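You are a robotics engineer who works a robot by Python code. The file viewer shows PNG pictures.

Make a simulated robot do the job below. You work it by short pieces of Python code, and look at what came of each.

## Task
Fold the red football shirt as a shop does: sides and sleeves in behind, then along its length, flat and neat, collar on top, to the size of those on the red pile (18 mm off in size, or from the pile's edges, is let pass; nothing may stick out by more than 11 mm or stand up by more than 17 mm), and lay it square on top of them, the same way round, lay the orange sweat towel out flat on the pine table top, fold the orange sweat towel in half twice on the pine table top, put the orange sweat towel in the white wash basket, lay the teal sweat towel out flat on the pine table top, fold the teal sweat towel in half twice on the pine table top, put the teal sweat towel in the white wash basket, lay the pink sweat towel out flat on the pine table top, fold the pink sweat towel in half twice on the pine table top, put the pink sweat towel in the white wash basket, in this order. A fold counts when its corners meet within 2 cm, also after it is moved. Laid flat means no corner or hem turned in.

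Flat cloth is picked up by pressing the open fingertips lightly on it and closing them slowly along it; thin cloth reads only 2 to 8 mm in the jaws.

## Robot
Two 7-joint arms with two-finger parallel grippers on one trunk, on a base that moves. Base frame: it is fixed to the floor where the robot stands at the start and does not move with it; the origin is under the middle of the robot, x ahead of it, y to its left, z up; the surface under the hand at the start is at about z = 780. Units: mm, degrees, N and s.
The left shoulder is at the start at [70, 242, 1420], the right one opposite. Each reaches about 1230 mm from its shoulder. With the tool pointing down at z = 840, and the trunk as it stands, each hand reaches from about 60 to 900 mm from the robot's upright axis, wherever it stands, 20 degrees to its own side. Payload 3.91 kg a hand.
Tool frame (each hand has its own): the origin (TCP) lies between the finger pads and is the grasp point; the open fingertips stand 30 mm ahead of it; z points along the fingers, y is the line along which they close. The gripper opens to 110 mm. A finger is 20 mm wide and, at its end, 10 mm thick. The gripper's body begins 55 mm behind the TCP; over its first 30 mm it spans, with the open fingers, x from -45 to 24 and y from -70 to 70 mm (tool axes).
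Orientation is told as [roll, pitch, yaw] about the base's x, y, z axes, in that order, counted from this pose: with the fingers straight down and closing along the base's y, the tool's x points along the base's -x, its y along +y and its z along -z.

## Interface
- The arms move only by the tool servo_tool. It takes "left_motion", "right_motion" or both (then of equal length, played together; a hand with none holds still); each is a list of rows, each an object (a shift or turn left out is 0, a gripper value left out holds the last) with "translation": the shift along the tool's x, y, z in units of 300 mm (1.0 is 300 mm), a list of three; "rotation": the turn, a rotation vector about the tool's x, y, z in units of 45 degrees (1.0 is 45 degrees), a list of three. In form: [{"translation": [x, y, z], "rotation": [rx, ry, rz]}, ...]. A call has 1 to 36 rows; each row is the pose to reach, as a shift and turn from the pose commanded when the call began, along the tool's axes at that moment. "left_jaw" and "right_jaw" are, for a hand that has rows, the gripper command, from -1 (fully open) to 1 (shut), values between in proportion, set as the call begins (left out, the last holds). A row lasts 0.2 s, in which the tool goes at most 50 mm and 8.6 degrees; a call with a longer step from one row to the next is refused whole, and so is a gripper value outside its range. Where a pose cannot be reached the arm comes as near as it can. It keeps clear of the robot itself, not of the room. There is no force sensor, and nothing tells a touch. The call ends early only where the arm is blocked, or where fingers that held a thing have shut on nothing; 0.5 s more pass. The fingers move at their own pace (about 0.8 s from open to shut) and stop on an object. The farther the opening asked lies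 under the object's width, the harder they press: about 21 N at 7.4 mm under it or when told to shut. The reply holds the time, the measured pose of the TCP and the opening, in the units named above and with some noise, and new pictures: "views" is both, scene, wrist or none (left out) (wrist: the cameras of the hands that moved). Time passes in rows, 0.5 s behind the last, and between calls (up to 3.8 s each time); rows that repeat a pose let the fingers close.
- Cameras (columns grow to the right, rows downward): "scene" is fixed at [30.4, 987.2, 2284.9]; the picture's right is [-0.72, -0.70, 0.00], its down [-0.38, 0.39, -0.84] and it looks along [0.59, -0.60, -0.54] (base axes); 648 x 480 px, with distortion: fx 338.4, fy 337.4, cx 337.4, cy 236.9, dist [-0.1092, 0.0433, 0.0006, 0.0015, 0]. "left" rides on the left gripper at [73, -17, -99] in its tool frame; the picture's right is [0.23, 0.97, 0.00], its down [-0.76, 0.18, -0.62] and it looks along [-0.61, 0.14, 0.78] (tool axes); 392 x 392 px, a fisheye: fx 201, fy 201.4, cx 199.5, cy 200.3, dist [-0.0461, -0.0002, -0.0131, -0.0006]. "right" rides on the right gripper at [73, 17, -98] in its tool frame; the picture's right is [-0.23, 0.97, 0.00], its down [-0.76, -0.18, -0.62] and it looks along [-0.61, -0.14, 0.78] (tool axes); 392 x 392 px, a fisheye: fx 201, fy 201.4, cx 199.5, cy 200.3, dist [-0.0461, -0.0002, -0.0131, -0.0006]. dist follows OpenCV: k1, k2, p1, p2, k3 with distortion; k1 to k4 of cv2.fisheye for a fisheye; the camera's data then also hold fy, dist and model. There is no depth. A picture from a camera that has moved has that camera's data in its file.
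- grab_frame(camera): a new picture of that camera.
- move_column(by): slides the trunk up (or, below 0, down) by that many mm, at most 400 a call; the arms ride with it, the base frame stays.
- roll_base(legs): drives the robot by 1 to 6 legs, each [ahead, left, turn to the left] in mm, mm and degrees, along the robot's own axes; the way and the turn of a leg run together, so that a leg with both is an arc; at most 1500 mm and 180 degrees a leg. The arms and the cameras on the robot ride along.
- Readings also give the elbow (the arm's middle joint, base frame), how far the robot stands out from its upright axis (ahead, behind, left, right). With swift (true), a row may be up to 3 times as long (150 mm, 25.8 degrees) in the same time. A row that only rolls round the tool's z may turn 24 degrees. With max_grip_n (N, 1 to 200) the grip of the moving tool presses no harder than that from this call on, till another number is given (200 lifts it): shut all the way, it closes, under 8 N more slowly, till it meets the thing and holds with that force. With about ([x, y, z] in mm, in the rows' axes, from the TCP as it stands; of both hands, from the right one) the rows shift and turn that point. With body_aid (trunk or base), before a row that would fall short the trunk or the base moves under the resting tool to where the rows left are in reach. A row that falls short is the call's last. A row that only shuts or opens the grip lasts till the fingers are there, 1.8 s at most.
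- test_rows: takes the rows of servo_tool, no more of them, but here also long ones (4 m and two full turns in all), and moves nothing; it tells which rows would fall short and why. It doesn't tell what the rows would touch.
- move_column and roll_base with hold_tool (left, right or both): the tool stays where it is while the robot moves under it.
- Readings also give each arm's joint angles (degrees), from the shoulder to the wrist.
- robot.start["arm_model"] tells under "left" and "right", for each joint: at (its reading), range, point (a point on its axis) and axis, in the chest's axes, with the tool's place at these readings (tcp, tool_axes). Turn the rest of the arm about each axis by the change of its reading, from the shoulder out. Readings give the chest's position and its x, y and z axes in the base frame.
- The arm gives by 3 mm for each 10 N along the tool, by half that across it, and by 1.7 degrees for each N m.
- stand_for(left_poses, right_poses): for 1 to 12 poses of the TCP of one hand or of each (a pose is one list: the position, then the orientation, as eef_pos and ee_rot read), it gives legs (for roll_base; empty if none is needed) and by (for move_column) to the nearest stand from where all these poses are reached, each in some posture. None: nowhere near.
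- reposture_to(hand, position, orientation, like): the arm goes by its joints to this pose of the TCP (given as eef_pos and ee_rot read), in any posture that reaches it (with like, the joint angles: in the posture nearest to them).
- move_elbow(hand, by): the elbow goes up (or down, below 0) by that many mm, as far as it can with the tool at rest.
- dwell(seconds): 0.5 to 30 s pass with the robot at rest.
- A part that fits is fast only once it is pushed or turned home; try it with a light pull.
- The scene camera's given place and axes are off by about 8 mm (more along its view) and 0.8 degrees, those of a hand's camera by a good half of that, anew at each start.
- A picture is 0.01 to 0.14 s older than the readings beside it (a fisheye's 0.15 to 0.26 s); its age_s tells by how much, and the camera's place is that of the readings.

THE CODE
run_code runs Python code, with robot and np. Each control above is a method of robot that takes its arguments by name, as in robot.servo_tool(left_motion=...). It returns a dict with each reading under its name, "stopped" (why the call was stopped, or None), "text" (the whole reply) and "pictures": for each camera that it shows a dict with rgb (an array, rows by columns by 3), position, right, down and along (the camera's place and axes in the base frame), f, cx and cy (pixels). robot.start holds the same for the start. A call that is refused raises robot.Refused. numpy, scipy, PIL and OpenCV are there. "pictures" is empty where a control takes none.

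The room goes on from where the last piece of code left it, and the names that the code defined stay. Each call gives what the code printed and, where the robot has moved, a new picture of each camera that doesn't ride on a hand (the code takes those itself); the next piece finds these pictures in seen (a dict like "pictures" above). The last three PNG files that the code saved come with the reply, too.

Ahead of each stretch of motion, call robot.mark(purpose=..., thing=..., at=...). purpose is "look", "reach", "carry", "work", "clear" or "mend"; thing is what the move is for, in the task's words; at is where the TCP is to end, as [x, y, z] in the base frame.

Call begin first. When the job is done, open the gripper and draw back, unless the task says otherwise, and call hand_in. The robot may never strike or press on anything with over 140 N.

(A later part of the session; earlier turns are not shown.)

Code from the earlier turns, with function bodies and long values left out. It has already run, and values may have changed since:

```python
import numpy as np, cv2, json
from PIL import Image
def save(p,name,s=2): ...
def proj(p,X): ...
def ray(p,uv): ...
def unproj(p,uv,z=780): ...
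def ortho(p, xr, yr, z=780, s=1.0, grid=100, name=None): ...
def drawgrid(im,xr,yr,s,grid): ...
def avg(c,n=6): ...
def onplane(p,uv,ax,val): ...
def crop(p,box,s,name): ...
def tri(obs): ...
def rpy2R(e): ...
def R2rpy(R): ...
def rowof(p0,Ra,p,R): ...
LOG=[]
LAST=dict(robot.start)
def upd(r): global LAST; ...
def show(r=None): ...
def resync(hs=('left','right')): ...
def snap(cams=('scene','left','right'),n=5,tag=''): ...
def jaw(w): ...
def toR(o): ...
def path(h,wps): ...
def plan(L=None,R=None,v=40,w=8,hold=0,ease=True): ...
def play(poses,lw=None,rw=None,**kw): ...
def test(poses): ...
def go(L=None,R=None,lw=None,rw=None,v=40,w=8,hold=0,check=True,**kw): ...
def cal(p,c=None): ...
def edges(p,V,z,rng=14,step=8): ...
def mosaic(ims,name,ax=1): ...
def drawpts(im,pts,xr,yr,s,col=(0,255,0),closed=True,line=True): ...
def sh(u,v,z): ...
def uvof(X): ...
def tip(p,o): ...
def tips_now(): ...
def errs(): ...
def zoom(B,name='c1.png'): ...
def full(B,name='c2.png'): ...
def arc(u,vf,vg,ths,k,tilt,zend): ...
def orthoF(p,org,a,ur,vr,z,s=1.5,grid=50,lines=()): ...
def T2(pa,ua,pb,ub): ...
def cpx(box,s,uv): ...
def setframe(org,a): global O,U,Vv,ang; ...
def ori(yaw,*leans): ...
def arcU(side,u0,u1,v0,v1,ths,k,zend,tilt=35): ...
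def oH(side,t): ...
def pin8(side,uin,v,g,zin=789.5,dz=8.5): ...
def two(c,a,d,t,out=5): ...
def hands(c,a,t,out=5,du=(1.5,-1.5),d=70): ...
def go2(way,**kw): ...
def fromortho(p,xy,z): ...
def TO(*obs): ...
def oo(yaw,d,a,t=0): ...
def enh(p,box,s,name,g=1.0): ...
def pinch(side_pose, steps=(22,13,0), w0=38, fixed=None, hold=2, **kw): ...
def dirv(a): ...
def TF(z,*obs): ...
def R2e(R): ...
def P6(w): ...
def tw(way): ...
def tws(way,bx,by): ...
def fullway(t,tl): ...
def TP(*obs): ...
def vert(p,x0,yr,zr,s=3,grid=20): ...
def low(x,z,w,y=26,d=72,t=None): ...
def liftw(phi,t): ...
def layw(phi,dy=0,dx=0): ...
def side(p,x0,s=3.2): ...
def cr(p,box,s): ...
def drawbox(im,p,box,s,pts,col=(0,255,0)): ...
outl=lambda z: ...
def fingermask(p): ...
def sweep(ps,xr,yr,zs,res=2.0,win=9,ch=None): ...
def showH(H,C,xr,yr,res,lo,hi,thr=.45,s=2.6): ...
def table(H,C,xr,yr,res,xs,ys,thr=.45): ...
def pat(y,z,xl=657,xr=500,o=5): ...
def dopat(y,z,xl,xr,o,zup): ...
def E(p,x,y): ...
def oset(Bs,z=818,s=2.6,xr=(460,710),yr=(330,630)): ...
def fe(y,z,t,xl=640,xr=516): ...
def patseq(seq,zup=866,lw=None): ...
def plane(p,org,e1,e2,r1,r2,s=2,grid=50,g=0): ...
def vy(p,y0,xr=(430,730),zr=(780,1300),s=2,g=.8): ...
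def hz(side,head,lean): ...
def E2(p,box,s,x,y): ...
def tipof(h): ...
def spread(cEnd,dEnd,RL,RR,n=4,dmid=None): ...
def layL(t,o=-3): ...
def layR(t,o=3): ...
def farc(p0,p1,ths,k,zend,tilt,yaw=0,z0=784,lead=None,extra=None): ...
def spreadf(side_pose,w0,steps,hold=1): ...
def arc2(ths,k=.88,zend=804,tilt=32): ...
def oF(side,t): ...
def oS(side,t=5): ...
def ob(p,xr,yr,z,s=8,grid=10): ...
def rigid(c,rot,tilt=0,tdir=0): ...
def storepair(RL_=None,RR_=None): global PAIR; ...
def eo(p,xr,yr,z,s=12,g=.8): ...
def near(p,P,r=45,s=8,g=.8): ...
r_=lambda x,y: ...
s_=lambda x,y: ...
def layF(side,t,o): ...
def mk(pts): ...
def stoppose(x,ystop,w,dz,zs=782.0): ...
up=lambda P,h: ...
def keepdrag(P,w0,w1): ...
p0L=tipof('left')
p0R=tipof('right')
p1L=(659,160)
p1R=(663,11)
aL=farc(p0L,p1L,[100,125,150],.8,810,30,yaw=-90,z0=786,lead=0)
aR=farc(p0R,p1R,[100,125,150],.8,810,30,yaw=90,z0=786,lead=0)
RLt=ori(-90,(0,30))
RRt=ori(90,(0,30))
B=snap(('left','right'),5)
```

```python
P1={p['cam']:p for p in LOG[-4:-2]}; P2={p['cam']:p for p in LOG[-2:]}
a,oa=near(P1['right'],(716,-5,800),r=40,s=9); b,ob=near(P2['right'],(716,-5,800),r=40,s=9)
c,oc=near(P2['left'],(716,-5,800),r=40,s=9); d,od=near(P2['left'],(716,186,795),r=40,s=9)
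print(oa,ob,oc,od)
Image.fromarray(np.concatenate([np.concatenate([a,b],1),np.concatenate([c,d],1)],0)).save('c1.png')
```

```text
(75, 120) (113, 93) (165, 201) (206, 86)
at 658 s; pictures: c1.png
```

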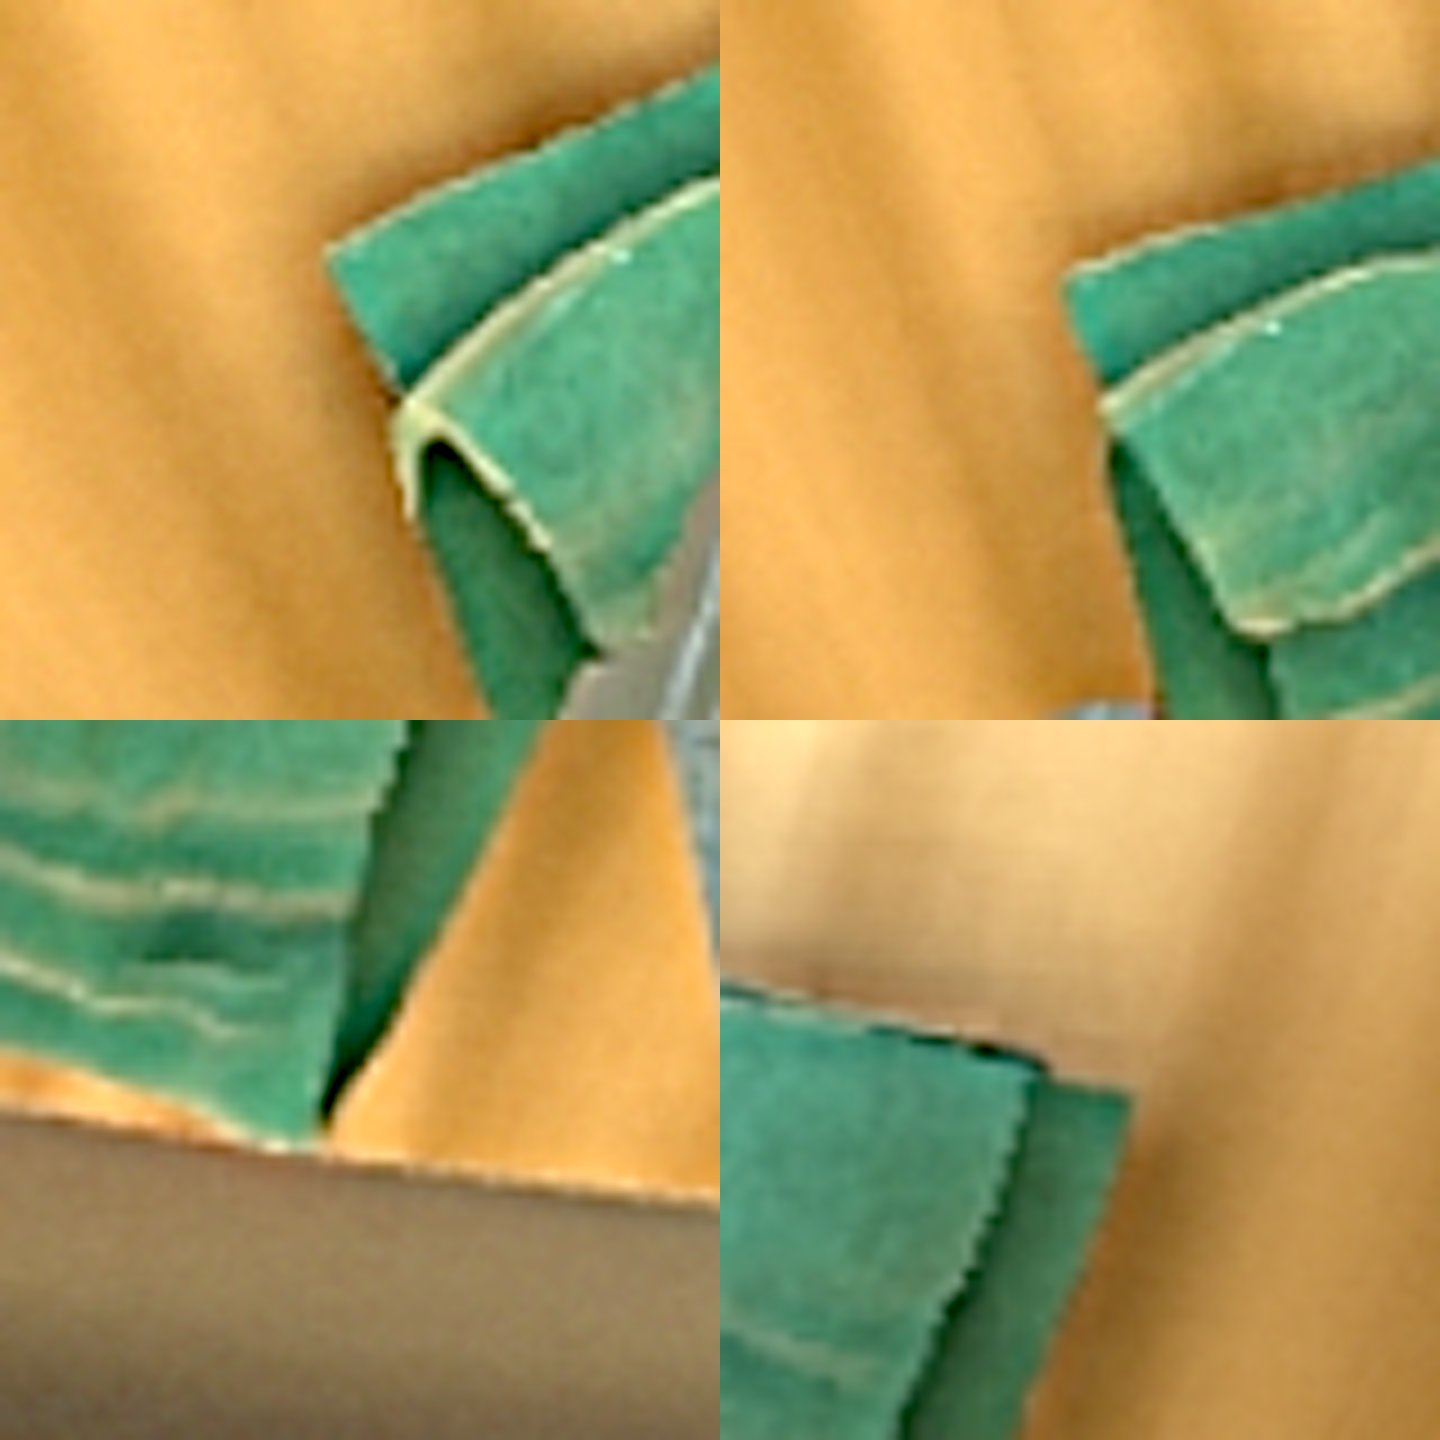

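```python
def O(p,o,s,x,y): return (p,(x+o[0]*s,y+o[1]*s),s)
print('upper fold corner', TP(O(P2['right'],ob,9,1105-720,415),O(P2['left'],oc,9,318,1145-720)))
print('upper fold corner R-R', TP(O(P1['right'],oa,9,408,408),O(P2['right'],ob,9,1105-720,410)))
print('speck', TP(O(P1['right'],oa,9,620,255),O(P2['right'],ob,9,1273-720,326)))
print('lower fold corner', TP(O(P1['right'],oa,9,328,255),O(P2['right'],ob,9,1065-720,280)))
e,oe=near(P1['left'],(716,186,795),r=40,s=9)
Image.fromarray(np.concatenate([e,d],1)).save('c1.png'); print(oe)
```

```text
upper fold corner (array([708.7,  -3.7, 817.2]), np.float64(1.4))
upper fold corner R-R (array([711.9,  -3.1, 812.1]), np.float64(0.3))
speck (array([686.4, -11.4, 820.5]), np.float64(1.0))
lower fold corner (array([714.6, -19. , 802.4]), np.float64(0.3))
(255, 116)
at 658 s; pictures: c1.png
```

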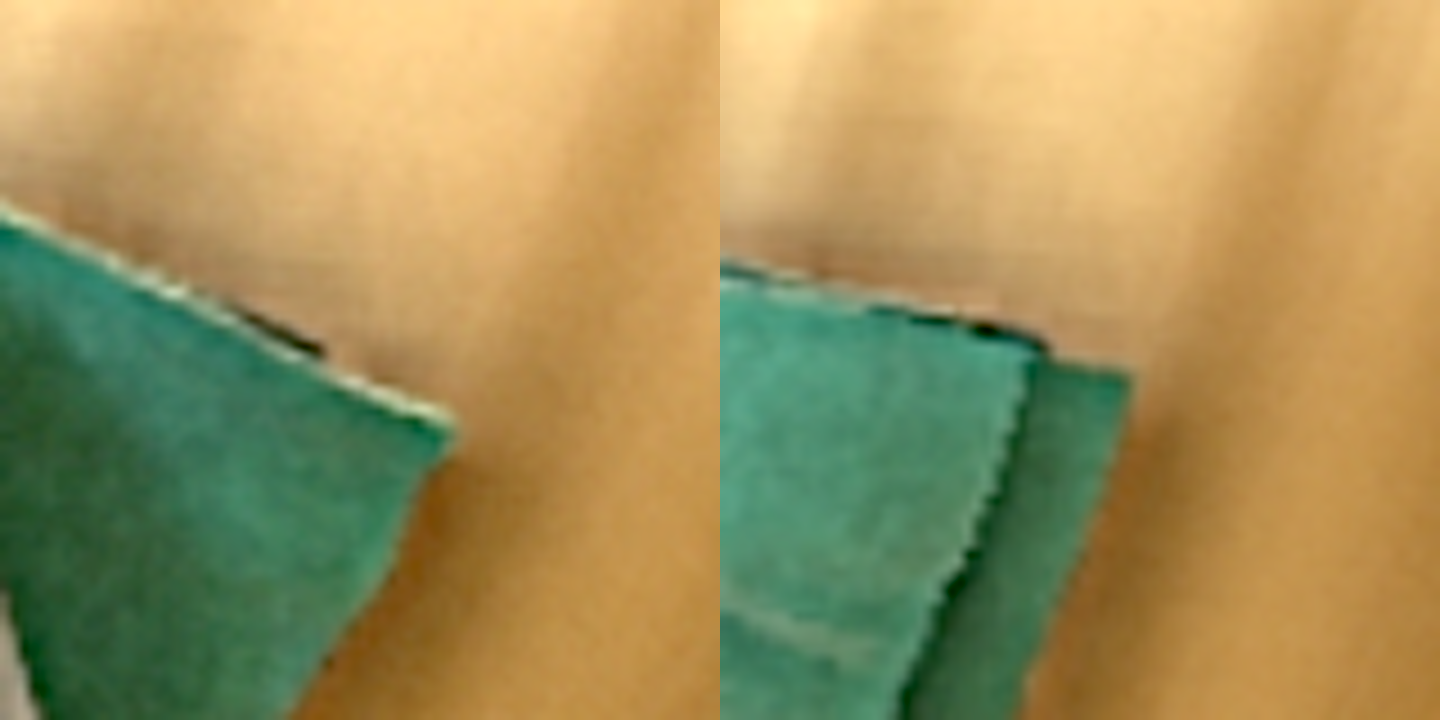

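```python
RL=ori(-90); RR=ori(90)
robot.mark(purpose='work',thing='teal sweat towel, pat the folded corners flat',at=[686,3,824])
go(L=[tip((682,170,830),RL),tip((682,170,794),RL)],R=[tip((686,3,830),RR),tip((686,3,794),RR)],lw=20,rw=20,v=22,hold=2)
B0=snap(('left','right'),3); show()
robot.mark(purpose='reach',thing='teal sweat towel, fold side',at=[640,150,880])
go(L=[tip((682,170,826),RL),tip((648,158,856),RL)],R=[tip((686,3,826),RR),tip((650,16,856),RR)],v=22)
show()
B=snap(('left','right'),5); full(B,'c2.png'); full(B0,'c1.png')
mosaic([eo(B['left'],(570,770),(100,230),797,s=5),eo(B['right'],(570,770),(-60,70),797,s=5)],'c3.png')
```

```text
left [681.9, 170.4, 824.5] [-0.2, -0.2, -89.9] w 19.7 cmd [682. 170. 824.] [  0.   0. -90.] elb [524.0, 588.0, 1252.0] q [78.5, 46.1, -114.6, 113.9, 67.1, -64.0, -15.0]
right [686.0, 4.0, 825.2] [0.0, 0.0, 90.0] w 19.4 cmd [686.   3. 824.] [ 0.  0. 90.] elb [627.0, -454.0, 1222.0] q [77.3, 24.2, -112.1, 106.1, 69.4, -67.7, -1.6]
t 659.4 stopped None base [64.1, -21.8, 0.0] chest [77.6, -18.8, 1345.7]
left [647.4, 158.8, 885.6] [-0.2, -0.2, -89.9] w 20.0 cmd [648. 158. 886.] [  0.   0. -90.] elb [517.0, 601.0, 1280.0] q [82.4, 48.1, -113.9, 121.9, 68.4, -68.1, -10.7]
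right [650.2, 17.0, 886.4] [0.0, 0.0, 89.9] w 19.7 cmd [650.  16. 886.] [ 0.  0. 90.] elb [633.0, -456.0, 1252.0] q [80.8, 24.4, -110.6, 113.4, 71.2, -71.4, 3.7]
t 660.8 stopped None base [64.1, -21.8, 0.0] chest [78.1, -18.5, 1345.3]
at 661 s; pictures: scene, c2.png, c1.png, c3.png
```

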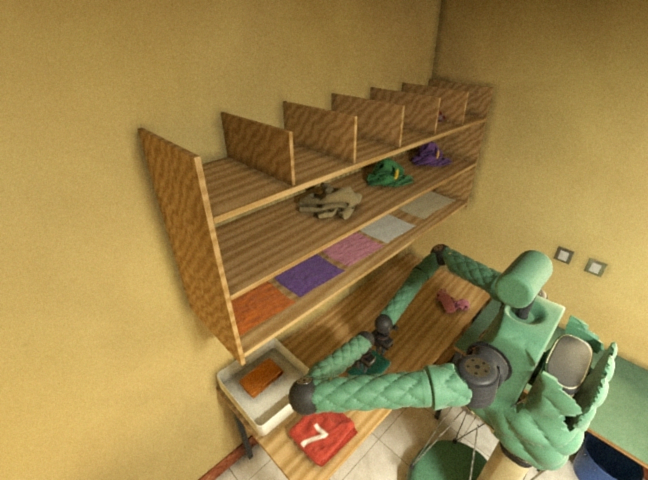

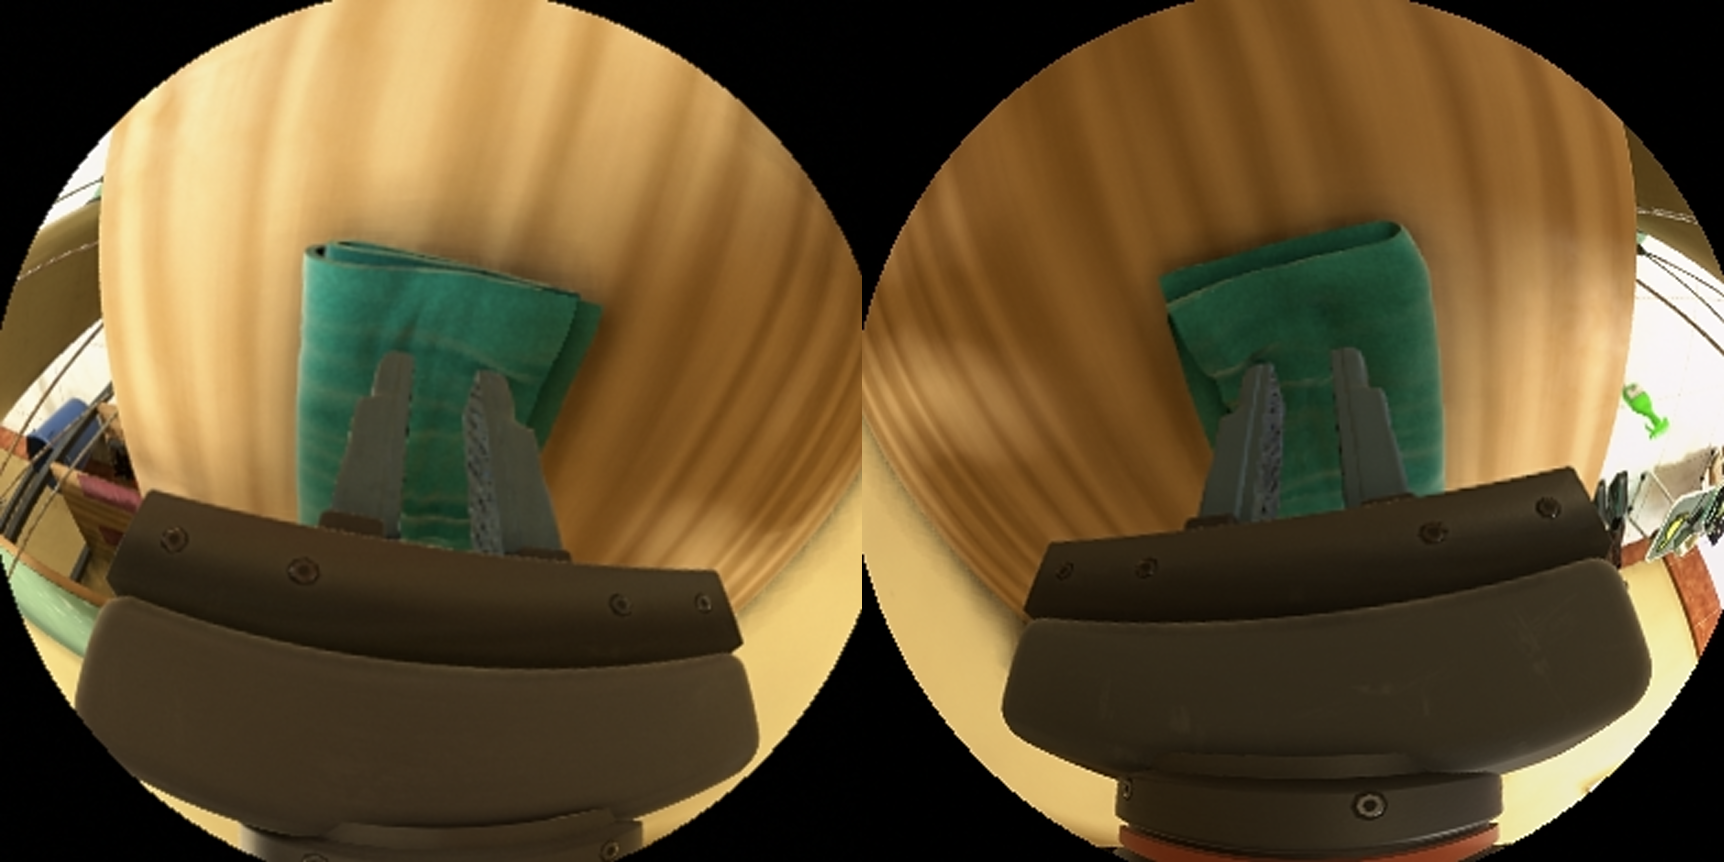

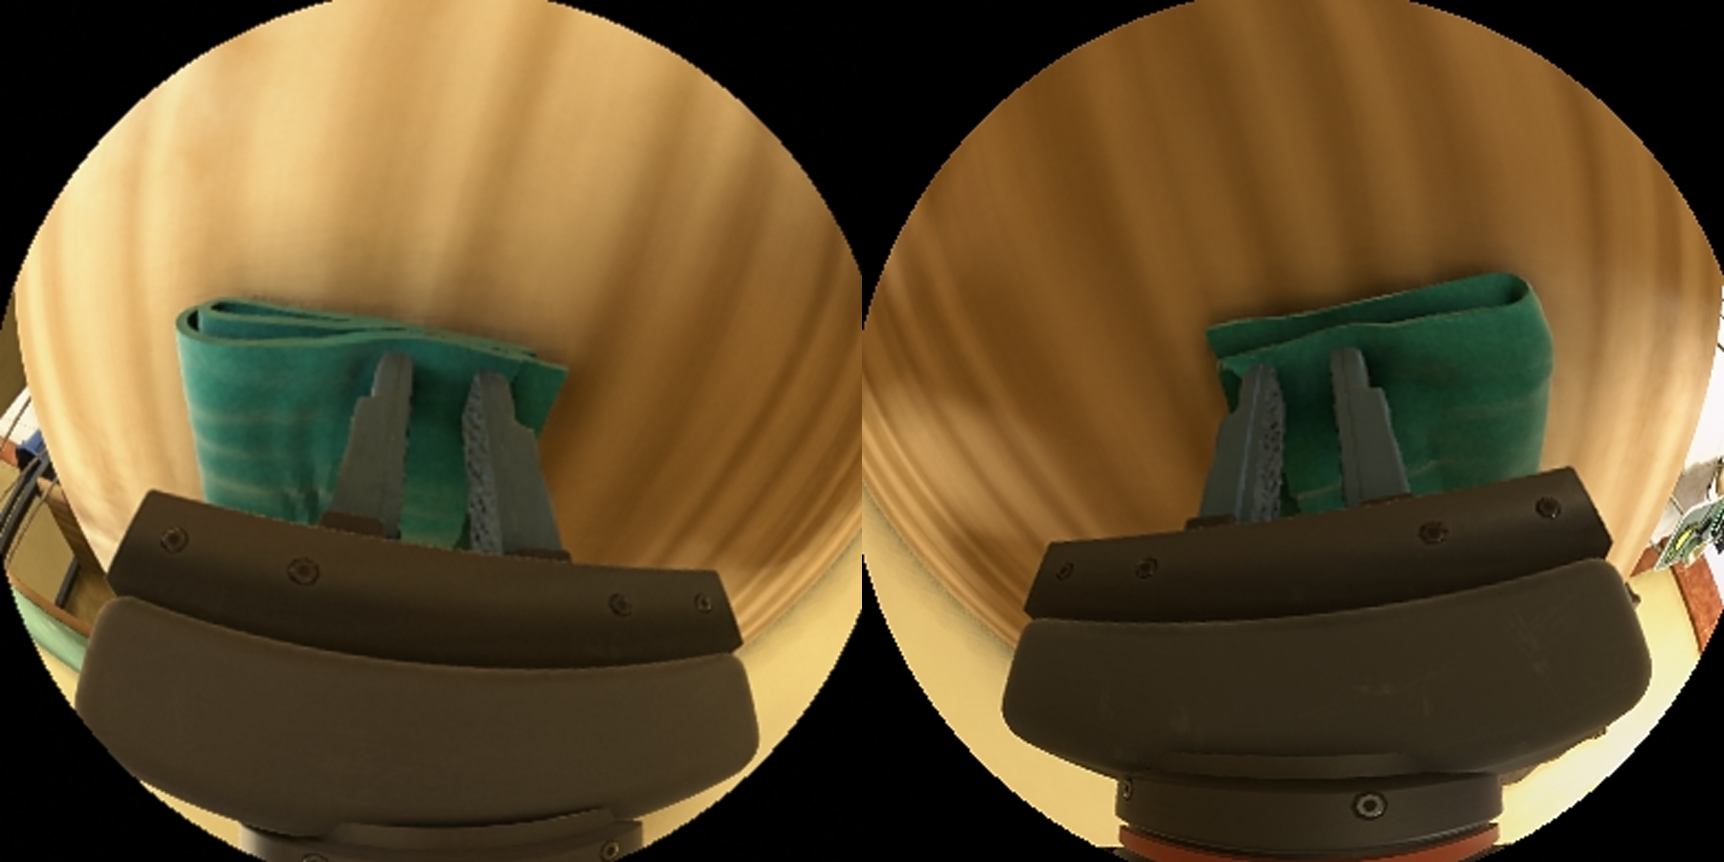

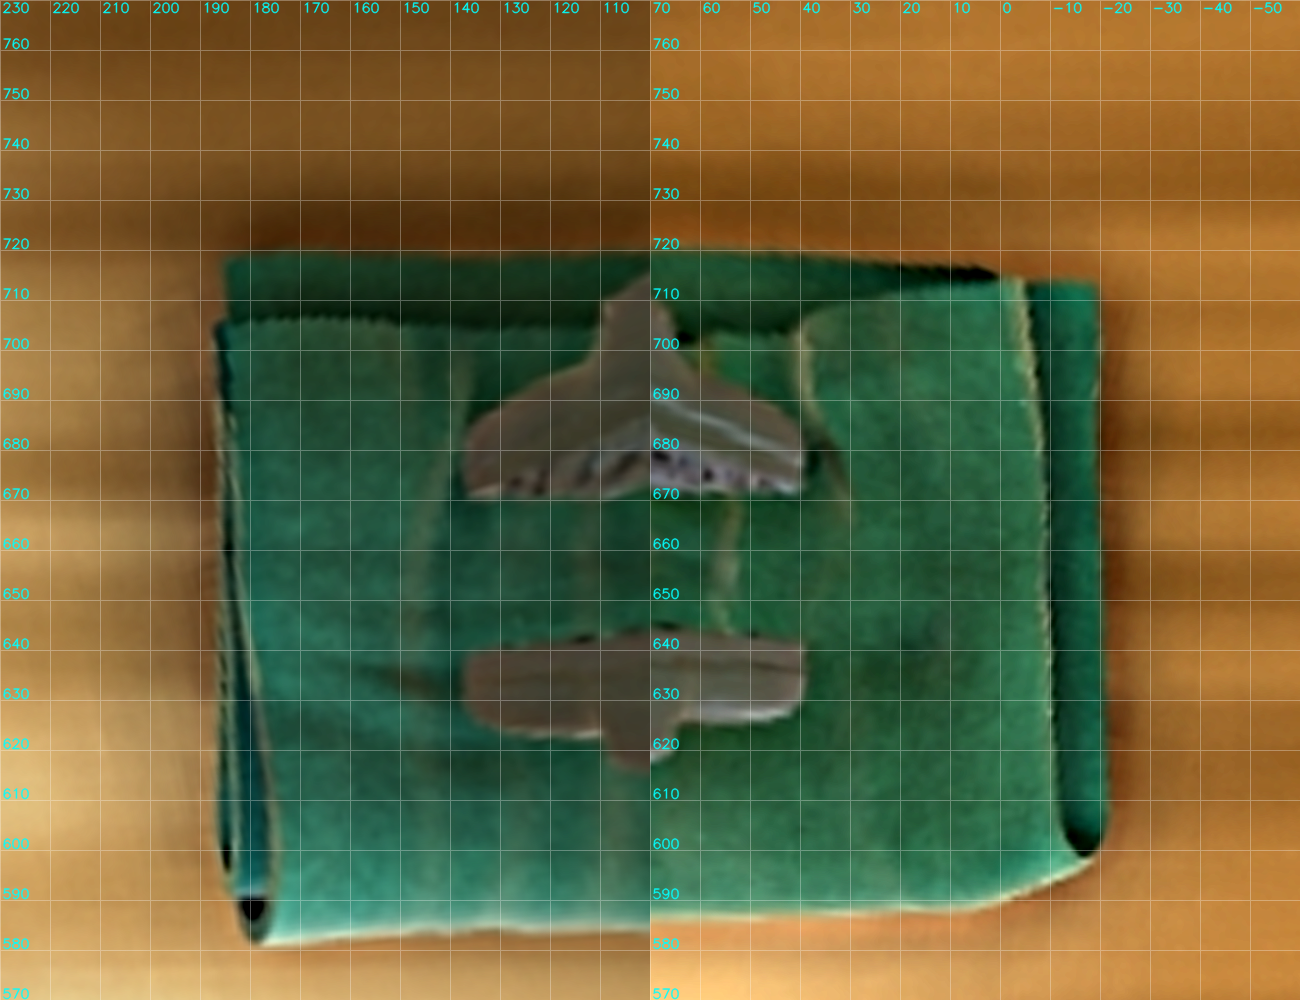

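```python
pL=np.array([622,153,789.]); pR=np.array([626,17,789.])
robot.mark(purpose='reach',thing='teal sweat towel, fold side',at=[622,153,819])
go(L=[tip(pL+[2,0,34],RL),tip(pL,RL)],R=[tip(pR+[2,0,34],RR),tip(pR,RR)],lw=56,rw=56,v=16,hold=1)
r=pinch({'left':(pL,RL),'right':(pR,RR)},steps=(46,36,26),w0=56,fixed={'left':(1,0,0),'right':(1,0,0)},hold=1)
r=go(L=[tip(pL+[18,0,0],RL)],R=[tip(pR+[18,0,0],RR)],lw=0,rw=0,hold=2,check=False)
show()
B=snap(('left','right'),4); full(B,'c2.png')
```

```text
left [639.9, 152.1, 821.9] [0.5, -0.2, -90.1] w 15.9 cmd [640. 153. 819.] [  0.   0. -90.] elb [524.0, 585.0, 1244.0] q [77.5, 45.7, -115.7, 118.3, 62.8, -64.7, -9.1]
right [644.6, 18.3, 822.2] [-0.4, 0.0, 90.1] w 16.5 cmd [644.  17. 819.] [ 0.  0. 90.] elb [630.0, -442.0, 1217.0] q [77.0, 22.8, -113.6, 109.7, 66.7, -68.1, 4.0]
t 666.3 stopped None base [64.1, -21.8, 0.0] chest [76.7, -19.1, 1345.8]
at 666 s; pictures: scene, c2.png
```

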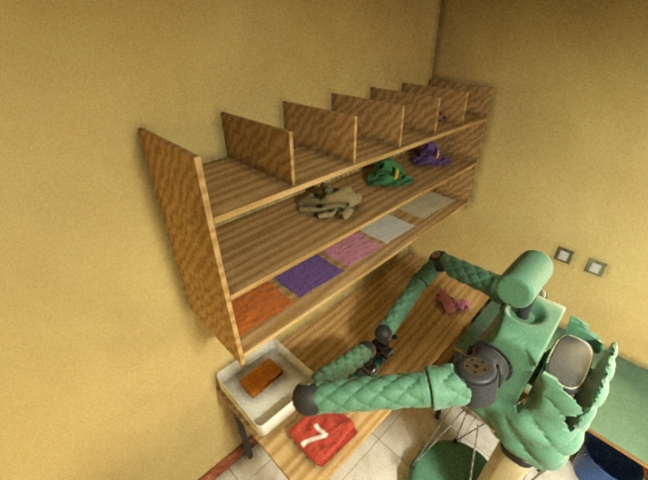

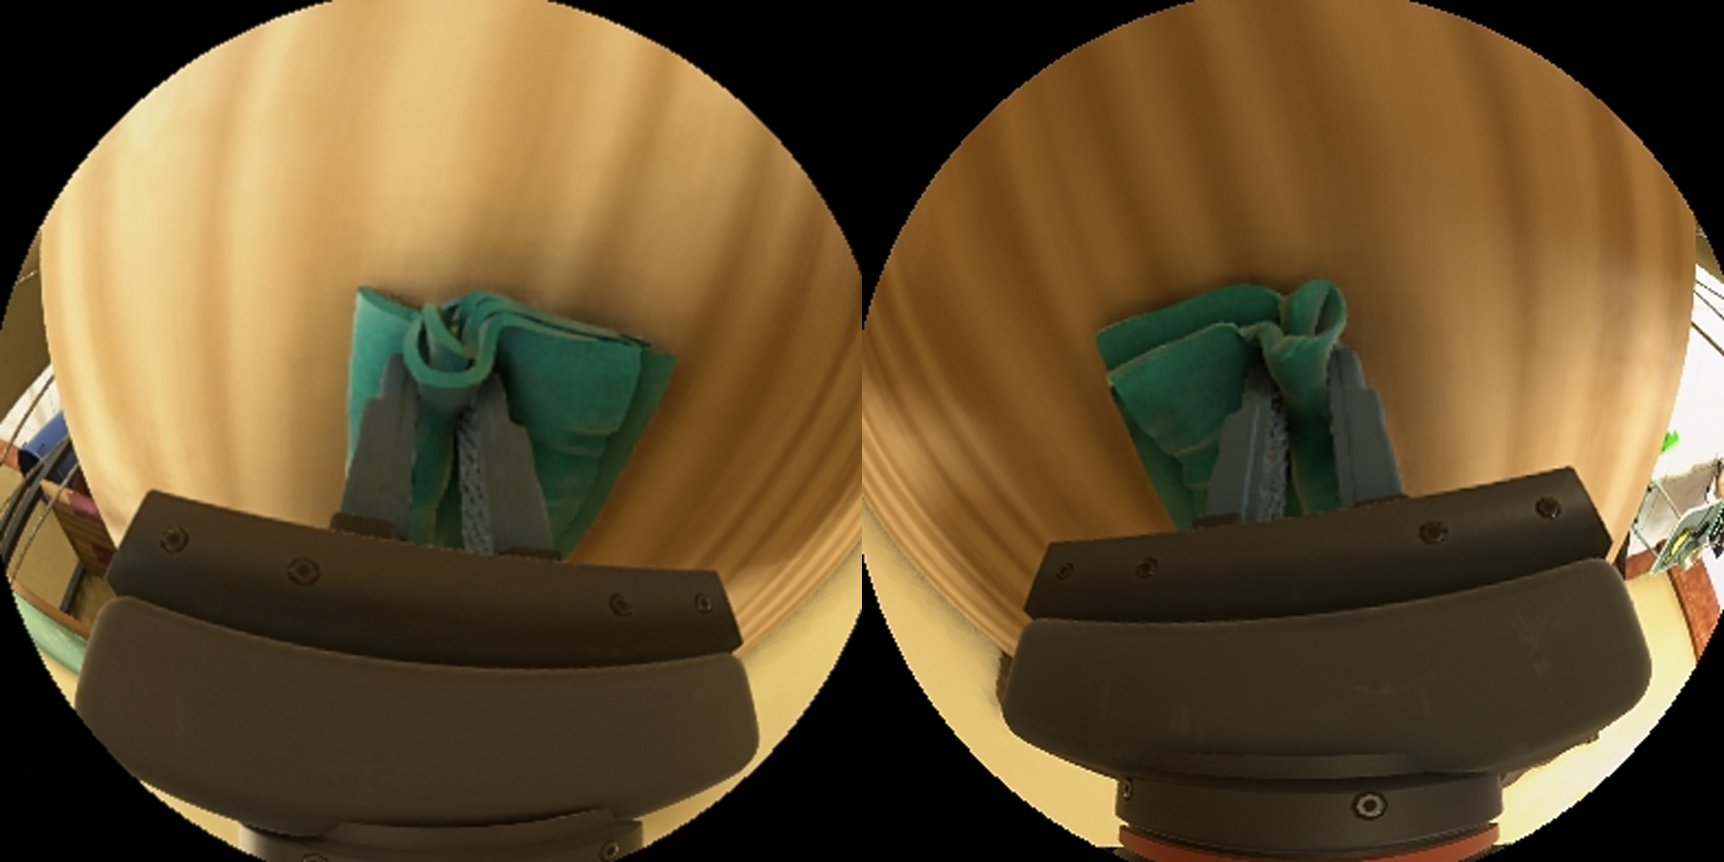

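```python
B=snap(('left','right'),8)
a,oa=near(B['left'],(645,185,795),r=45,s=9); b,ob=near(B['right'],(645,-15,795),r=45,s=9)
mosaic([a,b],'c1.png')
mosaic([vy(B['left'],185,xr=(590,730),zr=(770,850),s=8),vy(B['right'],-14,xr=(590,730),zr=(770,850),s=8)],'c3.png',0)
```

```text
at 666 s; pictures: c1.png, c3.png
```

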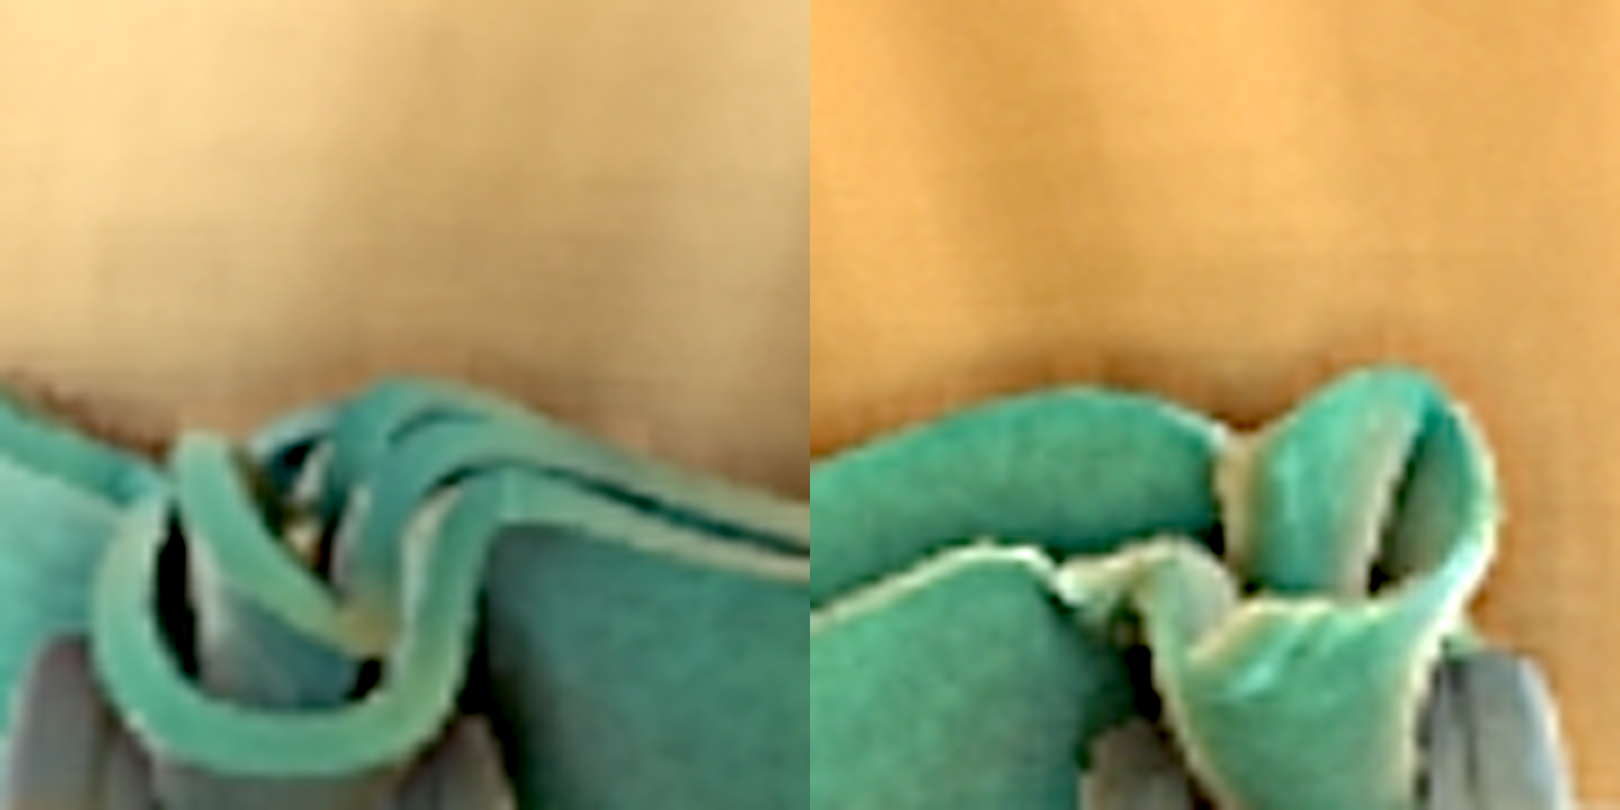

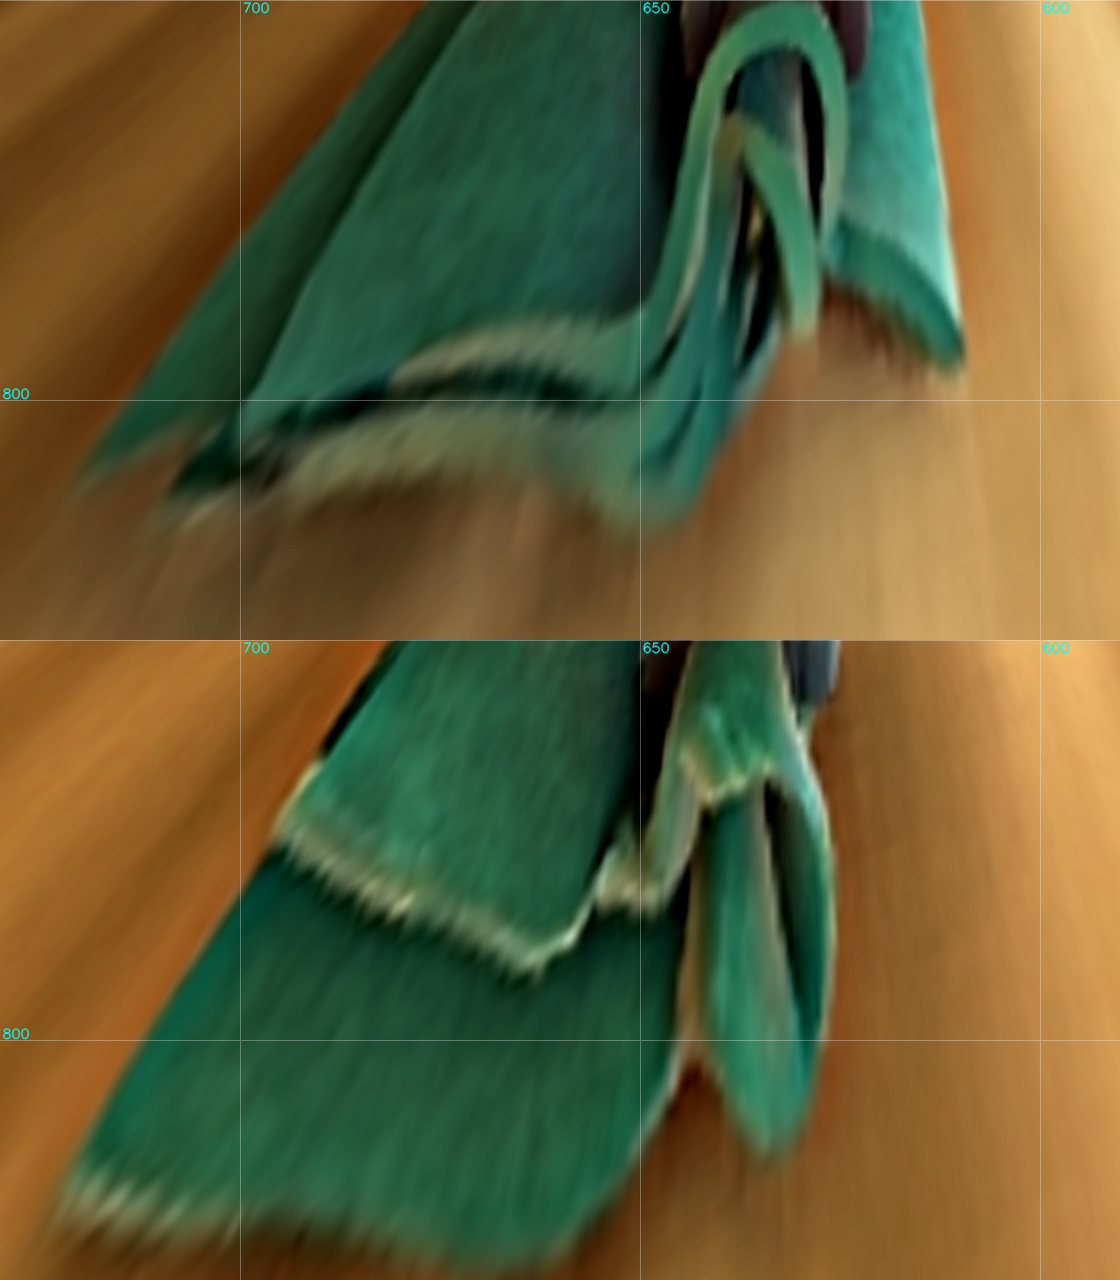

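```python
c=storepair(); print(c)
robot.mark(purpose='carry',thing='teal sweat towel to the white wash basket',at=[955,584,850])
go2([rigid(c+[4,0,40],0),rigid(c+[0,0,100],0),rigid((615,c[1],950),0)],v=22)
show()
B=snap(('left','right'),5); full(B,'c2.png')
```

```text
[642.  85. 789.]
left [613.5, 153.4, 979.2] [-0.1, 0.1, -90.0] w 14.3 cmd [613. 153. 980.] [  0.   0. -90.] elb [503.0, 619.0, 1323.0] q [88.2, 50.9, -111.0, 130.6, 73.6, -74.1, -7.6]
right [616.9, 18.2, 980.2] [-0.1, 0.1, 90.1] w 15.4 cmd [617.  17. 980.] [ 0.  0. 90.] elb [636.0, -466.0, 1305.0] q [86.3, 25.7, -107.0, 121.5, 76.4, -76.1, 7.9]
t 668.6 stopped None base [64.1, -21.8, 0.0] chest [77.8, -18.7, 1347.4]
at 669 s; pictures: scene, c2.png
```

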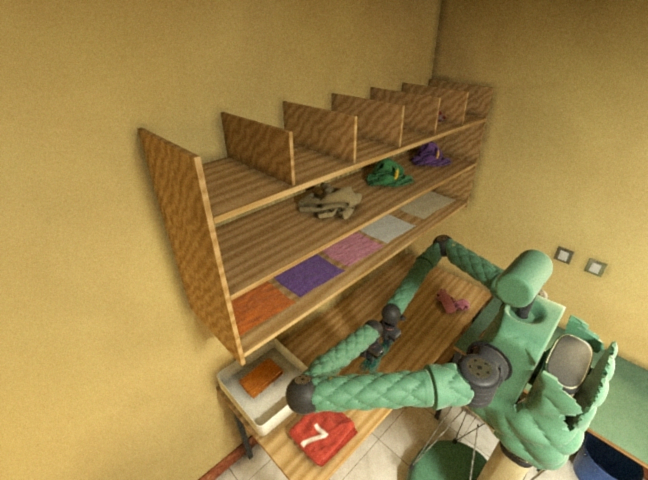

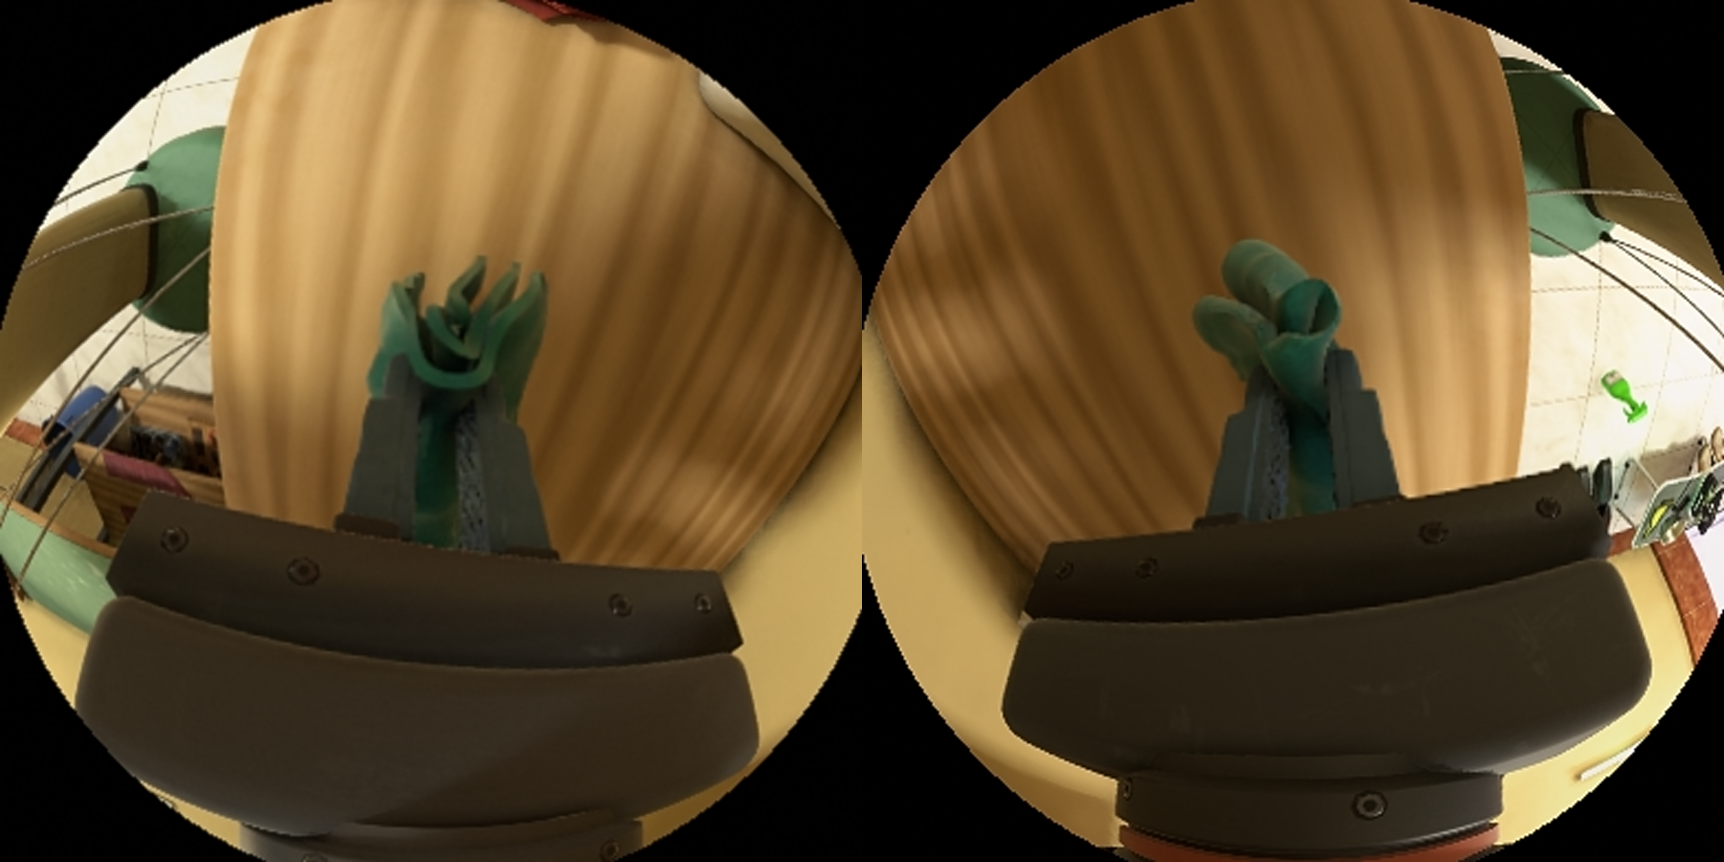

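```python
am=robot.start['arm_model']; import json
print(json.dumps(am['right'],default=lambda o:np.array(o).tolist())[:2500])
print([k for k in LAST.keys()])
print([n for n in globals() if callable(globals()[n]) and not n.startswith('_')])
S=snap(('scene',),8)['scene']
a,o=near(S,(615,85,900),r=30,s=12); Image.fromarray(a).save('c1.png'); print(o)
for z in (950,900,850,800): print(z,(proj(cal(S),np.array([[605,185,z]],float))[0]-o)*12)
a,oa=near(B['left'],(615,185,920),r=45,s=9); b,ob=near(B['right'],(615,-15,920),r=45,s=9)
mosaic([a,b],'c3.png')
```

```text
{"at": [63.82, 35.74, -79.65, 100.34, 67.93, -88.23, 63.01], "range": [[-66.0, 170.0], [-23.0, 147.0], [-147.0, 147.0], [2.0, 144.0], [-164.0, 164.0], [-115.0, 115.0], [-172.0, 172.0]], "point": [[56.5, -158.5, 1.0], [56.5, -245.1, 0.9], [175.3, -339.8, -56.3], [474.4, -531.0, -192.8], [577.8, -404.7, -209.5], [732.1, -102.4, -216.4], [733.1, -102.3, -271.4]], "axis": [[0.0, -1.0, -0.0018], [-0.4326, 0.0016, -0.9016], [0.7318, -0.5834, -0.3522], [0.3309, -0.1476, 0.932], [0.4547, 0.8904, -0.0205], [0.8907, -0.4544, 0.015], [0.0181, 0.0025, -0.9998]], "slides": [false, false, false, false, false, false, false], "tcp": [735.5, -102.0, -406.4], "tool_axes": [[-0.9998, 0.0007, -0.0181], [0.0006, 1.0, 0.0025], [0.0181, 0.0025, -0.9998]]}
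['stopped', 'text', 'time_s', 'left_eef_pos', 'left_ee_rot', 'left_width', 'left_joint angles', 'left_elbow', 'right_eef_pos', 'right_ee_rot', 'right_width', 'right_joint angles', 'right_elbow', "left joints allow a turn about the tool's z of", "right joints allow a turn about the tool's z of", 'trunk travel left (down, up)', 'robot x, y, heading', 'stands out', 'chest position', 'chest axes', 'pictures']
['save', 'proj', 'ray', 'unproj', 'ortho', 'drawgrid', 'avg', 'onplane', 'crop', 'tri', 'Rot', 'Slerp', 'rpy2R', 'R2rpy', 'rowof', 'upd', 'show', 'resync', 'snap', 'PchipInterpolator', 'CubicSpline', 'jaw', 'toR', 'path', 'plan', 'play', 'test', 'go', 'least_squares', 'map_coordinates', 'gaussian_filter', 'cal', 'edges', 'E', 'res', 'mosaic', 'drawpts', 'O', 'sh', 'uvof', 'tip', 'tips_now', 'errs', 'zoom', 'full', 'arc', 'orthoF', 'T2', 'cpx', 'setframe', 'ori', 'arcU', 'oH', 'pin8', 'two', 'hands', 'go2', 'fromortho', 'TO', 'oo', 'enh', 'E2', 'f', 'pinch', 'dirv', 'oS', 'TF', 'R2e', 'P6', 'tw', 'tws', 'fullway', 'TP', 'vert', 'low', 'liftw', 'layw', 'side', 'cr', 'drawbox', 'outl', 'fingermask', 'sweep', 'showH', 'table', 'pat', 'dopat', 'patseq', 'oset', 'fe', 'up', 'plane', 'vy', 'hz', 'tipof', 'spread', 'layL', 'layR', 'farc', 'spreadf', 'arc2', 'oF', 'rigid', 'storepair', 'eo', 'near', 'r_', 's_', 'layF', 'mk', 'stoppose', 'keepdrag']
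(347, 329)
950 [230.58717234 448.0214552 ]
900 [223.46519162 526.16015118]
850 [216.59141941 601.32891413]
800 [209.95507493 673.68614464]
at 670 s; pictures: c1.png, c3.png
```

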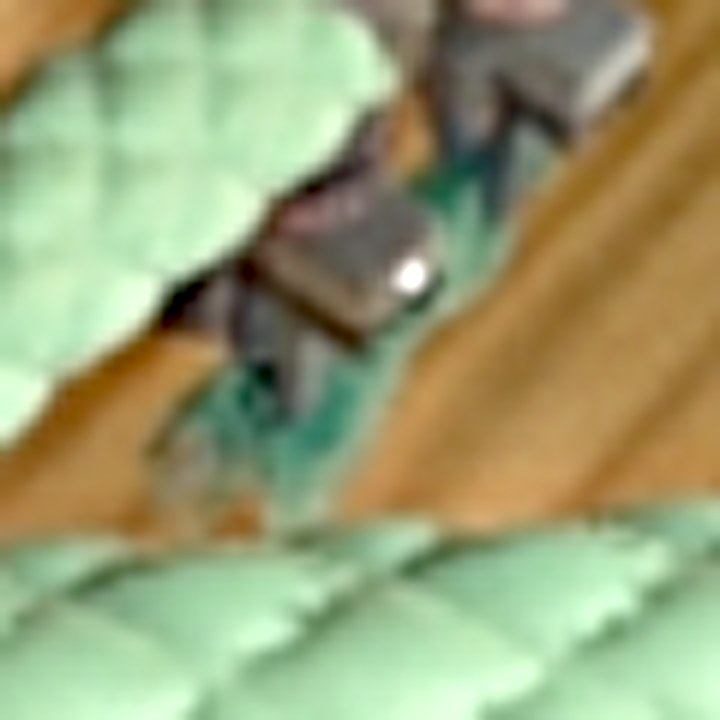

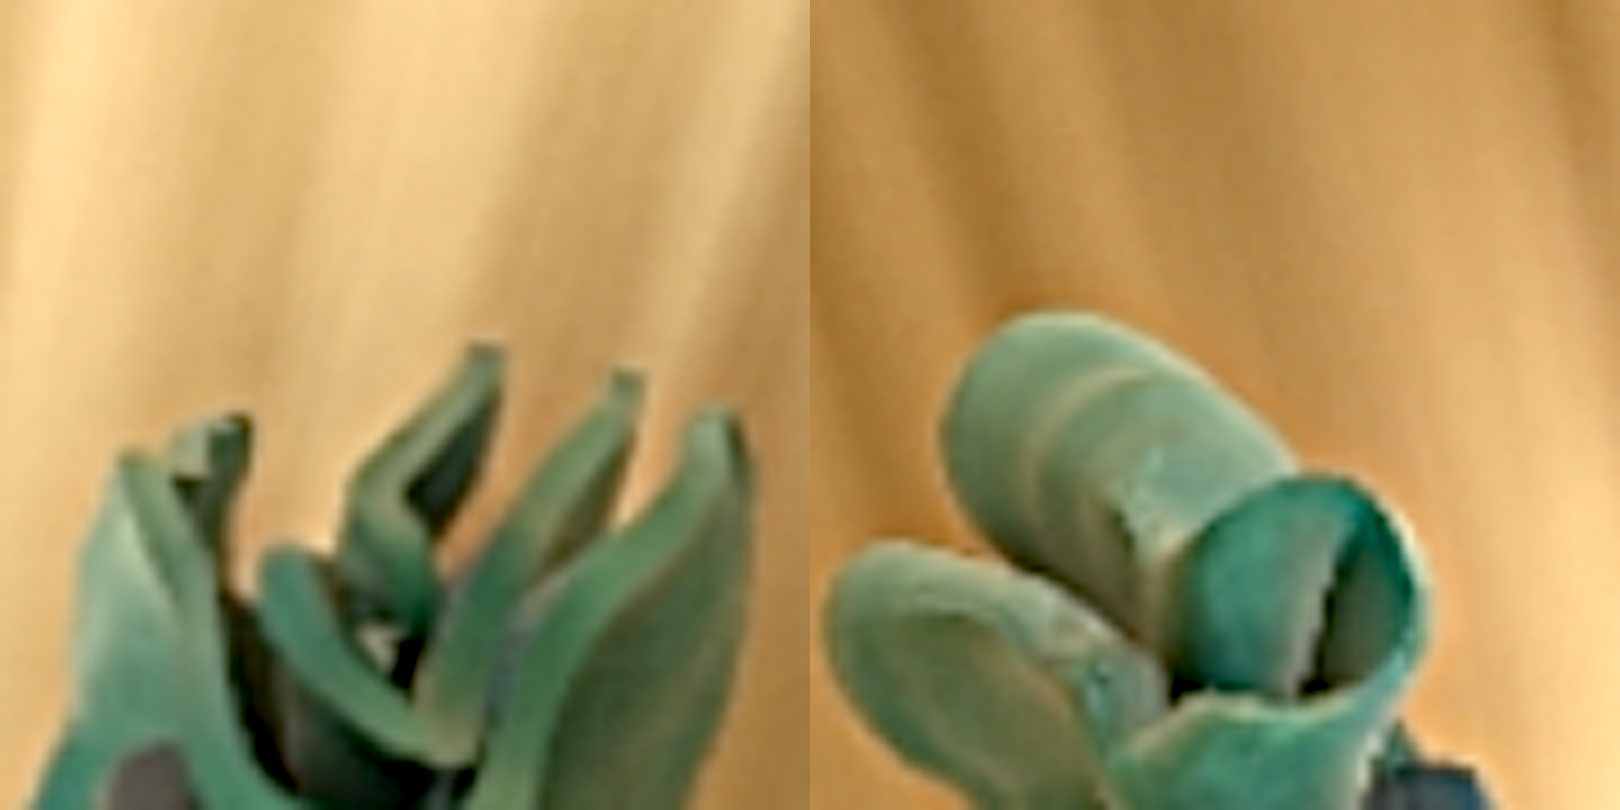

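```python
r=upd(robot.move_elbow(hand='right',by=-140)); print(r['stopped']); show()
go2([rigid((640,85,1012),0,tilt=6,tdir=180)],v=25)
show()
B1=snap(('scene','left','right'),6)
a,o=near(B1['scene'],(640,120,950),r=35,s=12); Image.fromarray(a).save('c1.png'); print(o)
for z in (1012,950,900,870,850): print(z,(proj(cal(B1['scene']),np.array([[630,185,z]],float))[0]-o)*12)
full(B1,'c2.png')
```

```text
None
left [613.1, 153.4, 979.0] [-0.1, 0.1, -90.0] w 14.3 cmd [613. 153. 980.] [  0.   0. -90.] elb [503.0, 619.0, 1322.0] q [88.2, 50.9, -111.0, 130.7, 73.6, -74.1, -7.6]
right [616.8, 17.9, 979.7] [-0.1, 0.0, 90.1] w 15.4 cmd [617.  17. 980.] [ 0.  0. 90.] elb [599.0, -484.0, 1175.0] q [69.6, 27.9, -89.6, 121.5, 69.2, -91.5, 3.1]
t 671.0 stopped None base [64.1, -21.8, 0.0] chest [77.8, -19.1, 1346.6]
left [635.0, 153.4, 1040.5] [5.8, 0.0, -90.0] w 14.3 cmd [ 634.9  153.  1041.8] [  6.   0. -90.] elb [497.0, 625.0, 1355.0] q [93.4, 52.0, -108.6, 132.7, 74.1, -76.2, -6.9]
right [638.4, 17.6, 1040.7] [-5.9, 0.1, 90.1] w 15.4 cmd [ 638.9   17.  1041.8] [-6.  0. 90.] elb [612.0, -484.0, 1211.0] q [74.1, 27.9, -87.0, 123.4, 69.3, -94.4, 4.0]
t 673.0 stopped None base [64.1, -21.8, 0.0] chest [77.9, -18.7, 1344.1]
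(334, 318)
1012 [345.18195672 441.01703865]
950 [337.25780368 542.3486872 ]
900 [331.11668524 620.56869919]
870 [327.53452573 666.07669067]
850 [325.18789834 695.84312428]
at 673 s; pictures: scene, c1.png, c2.png
```

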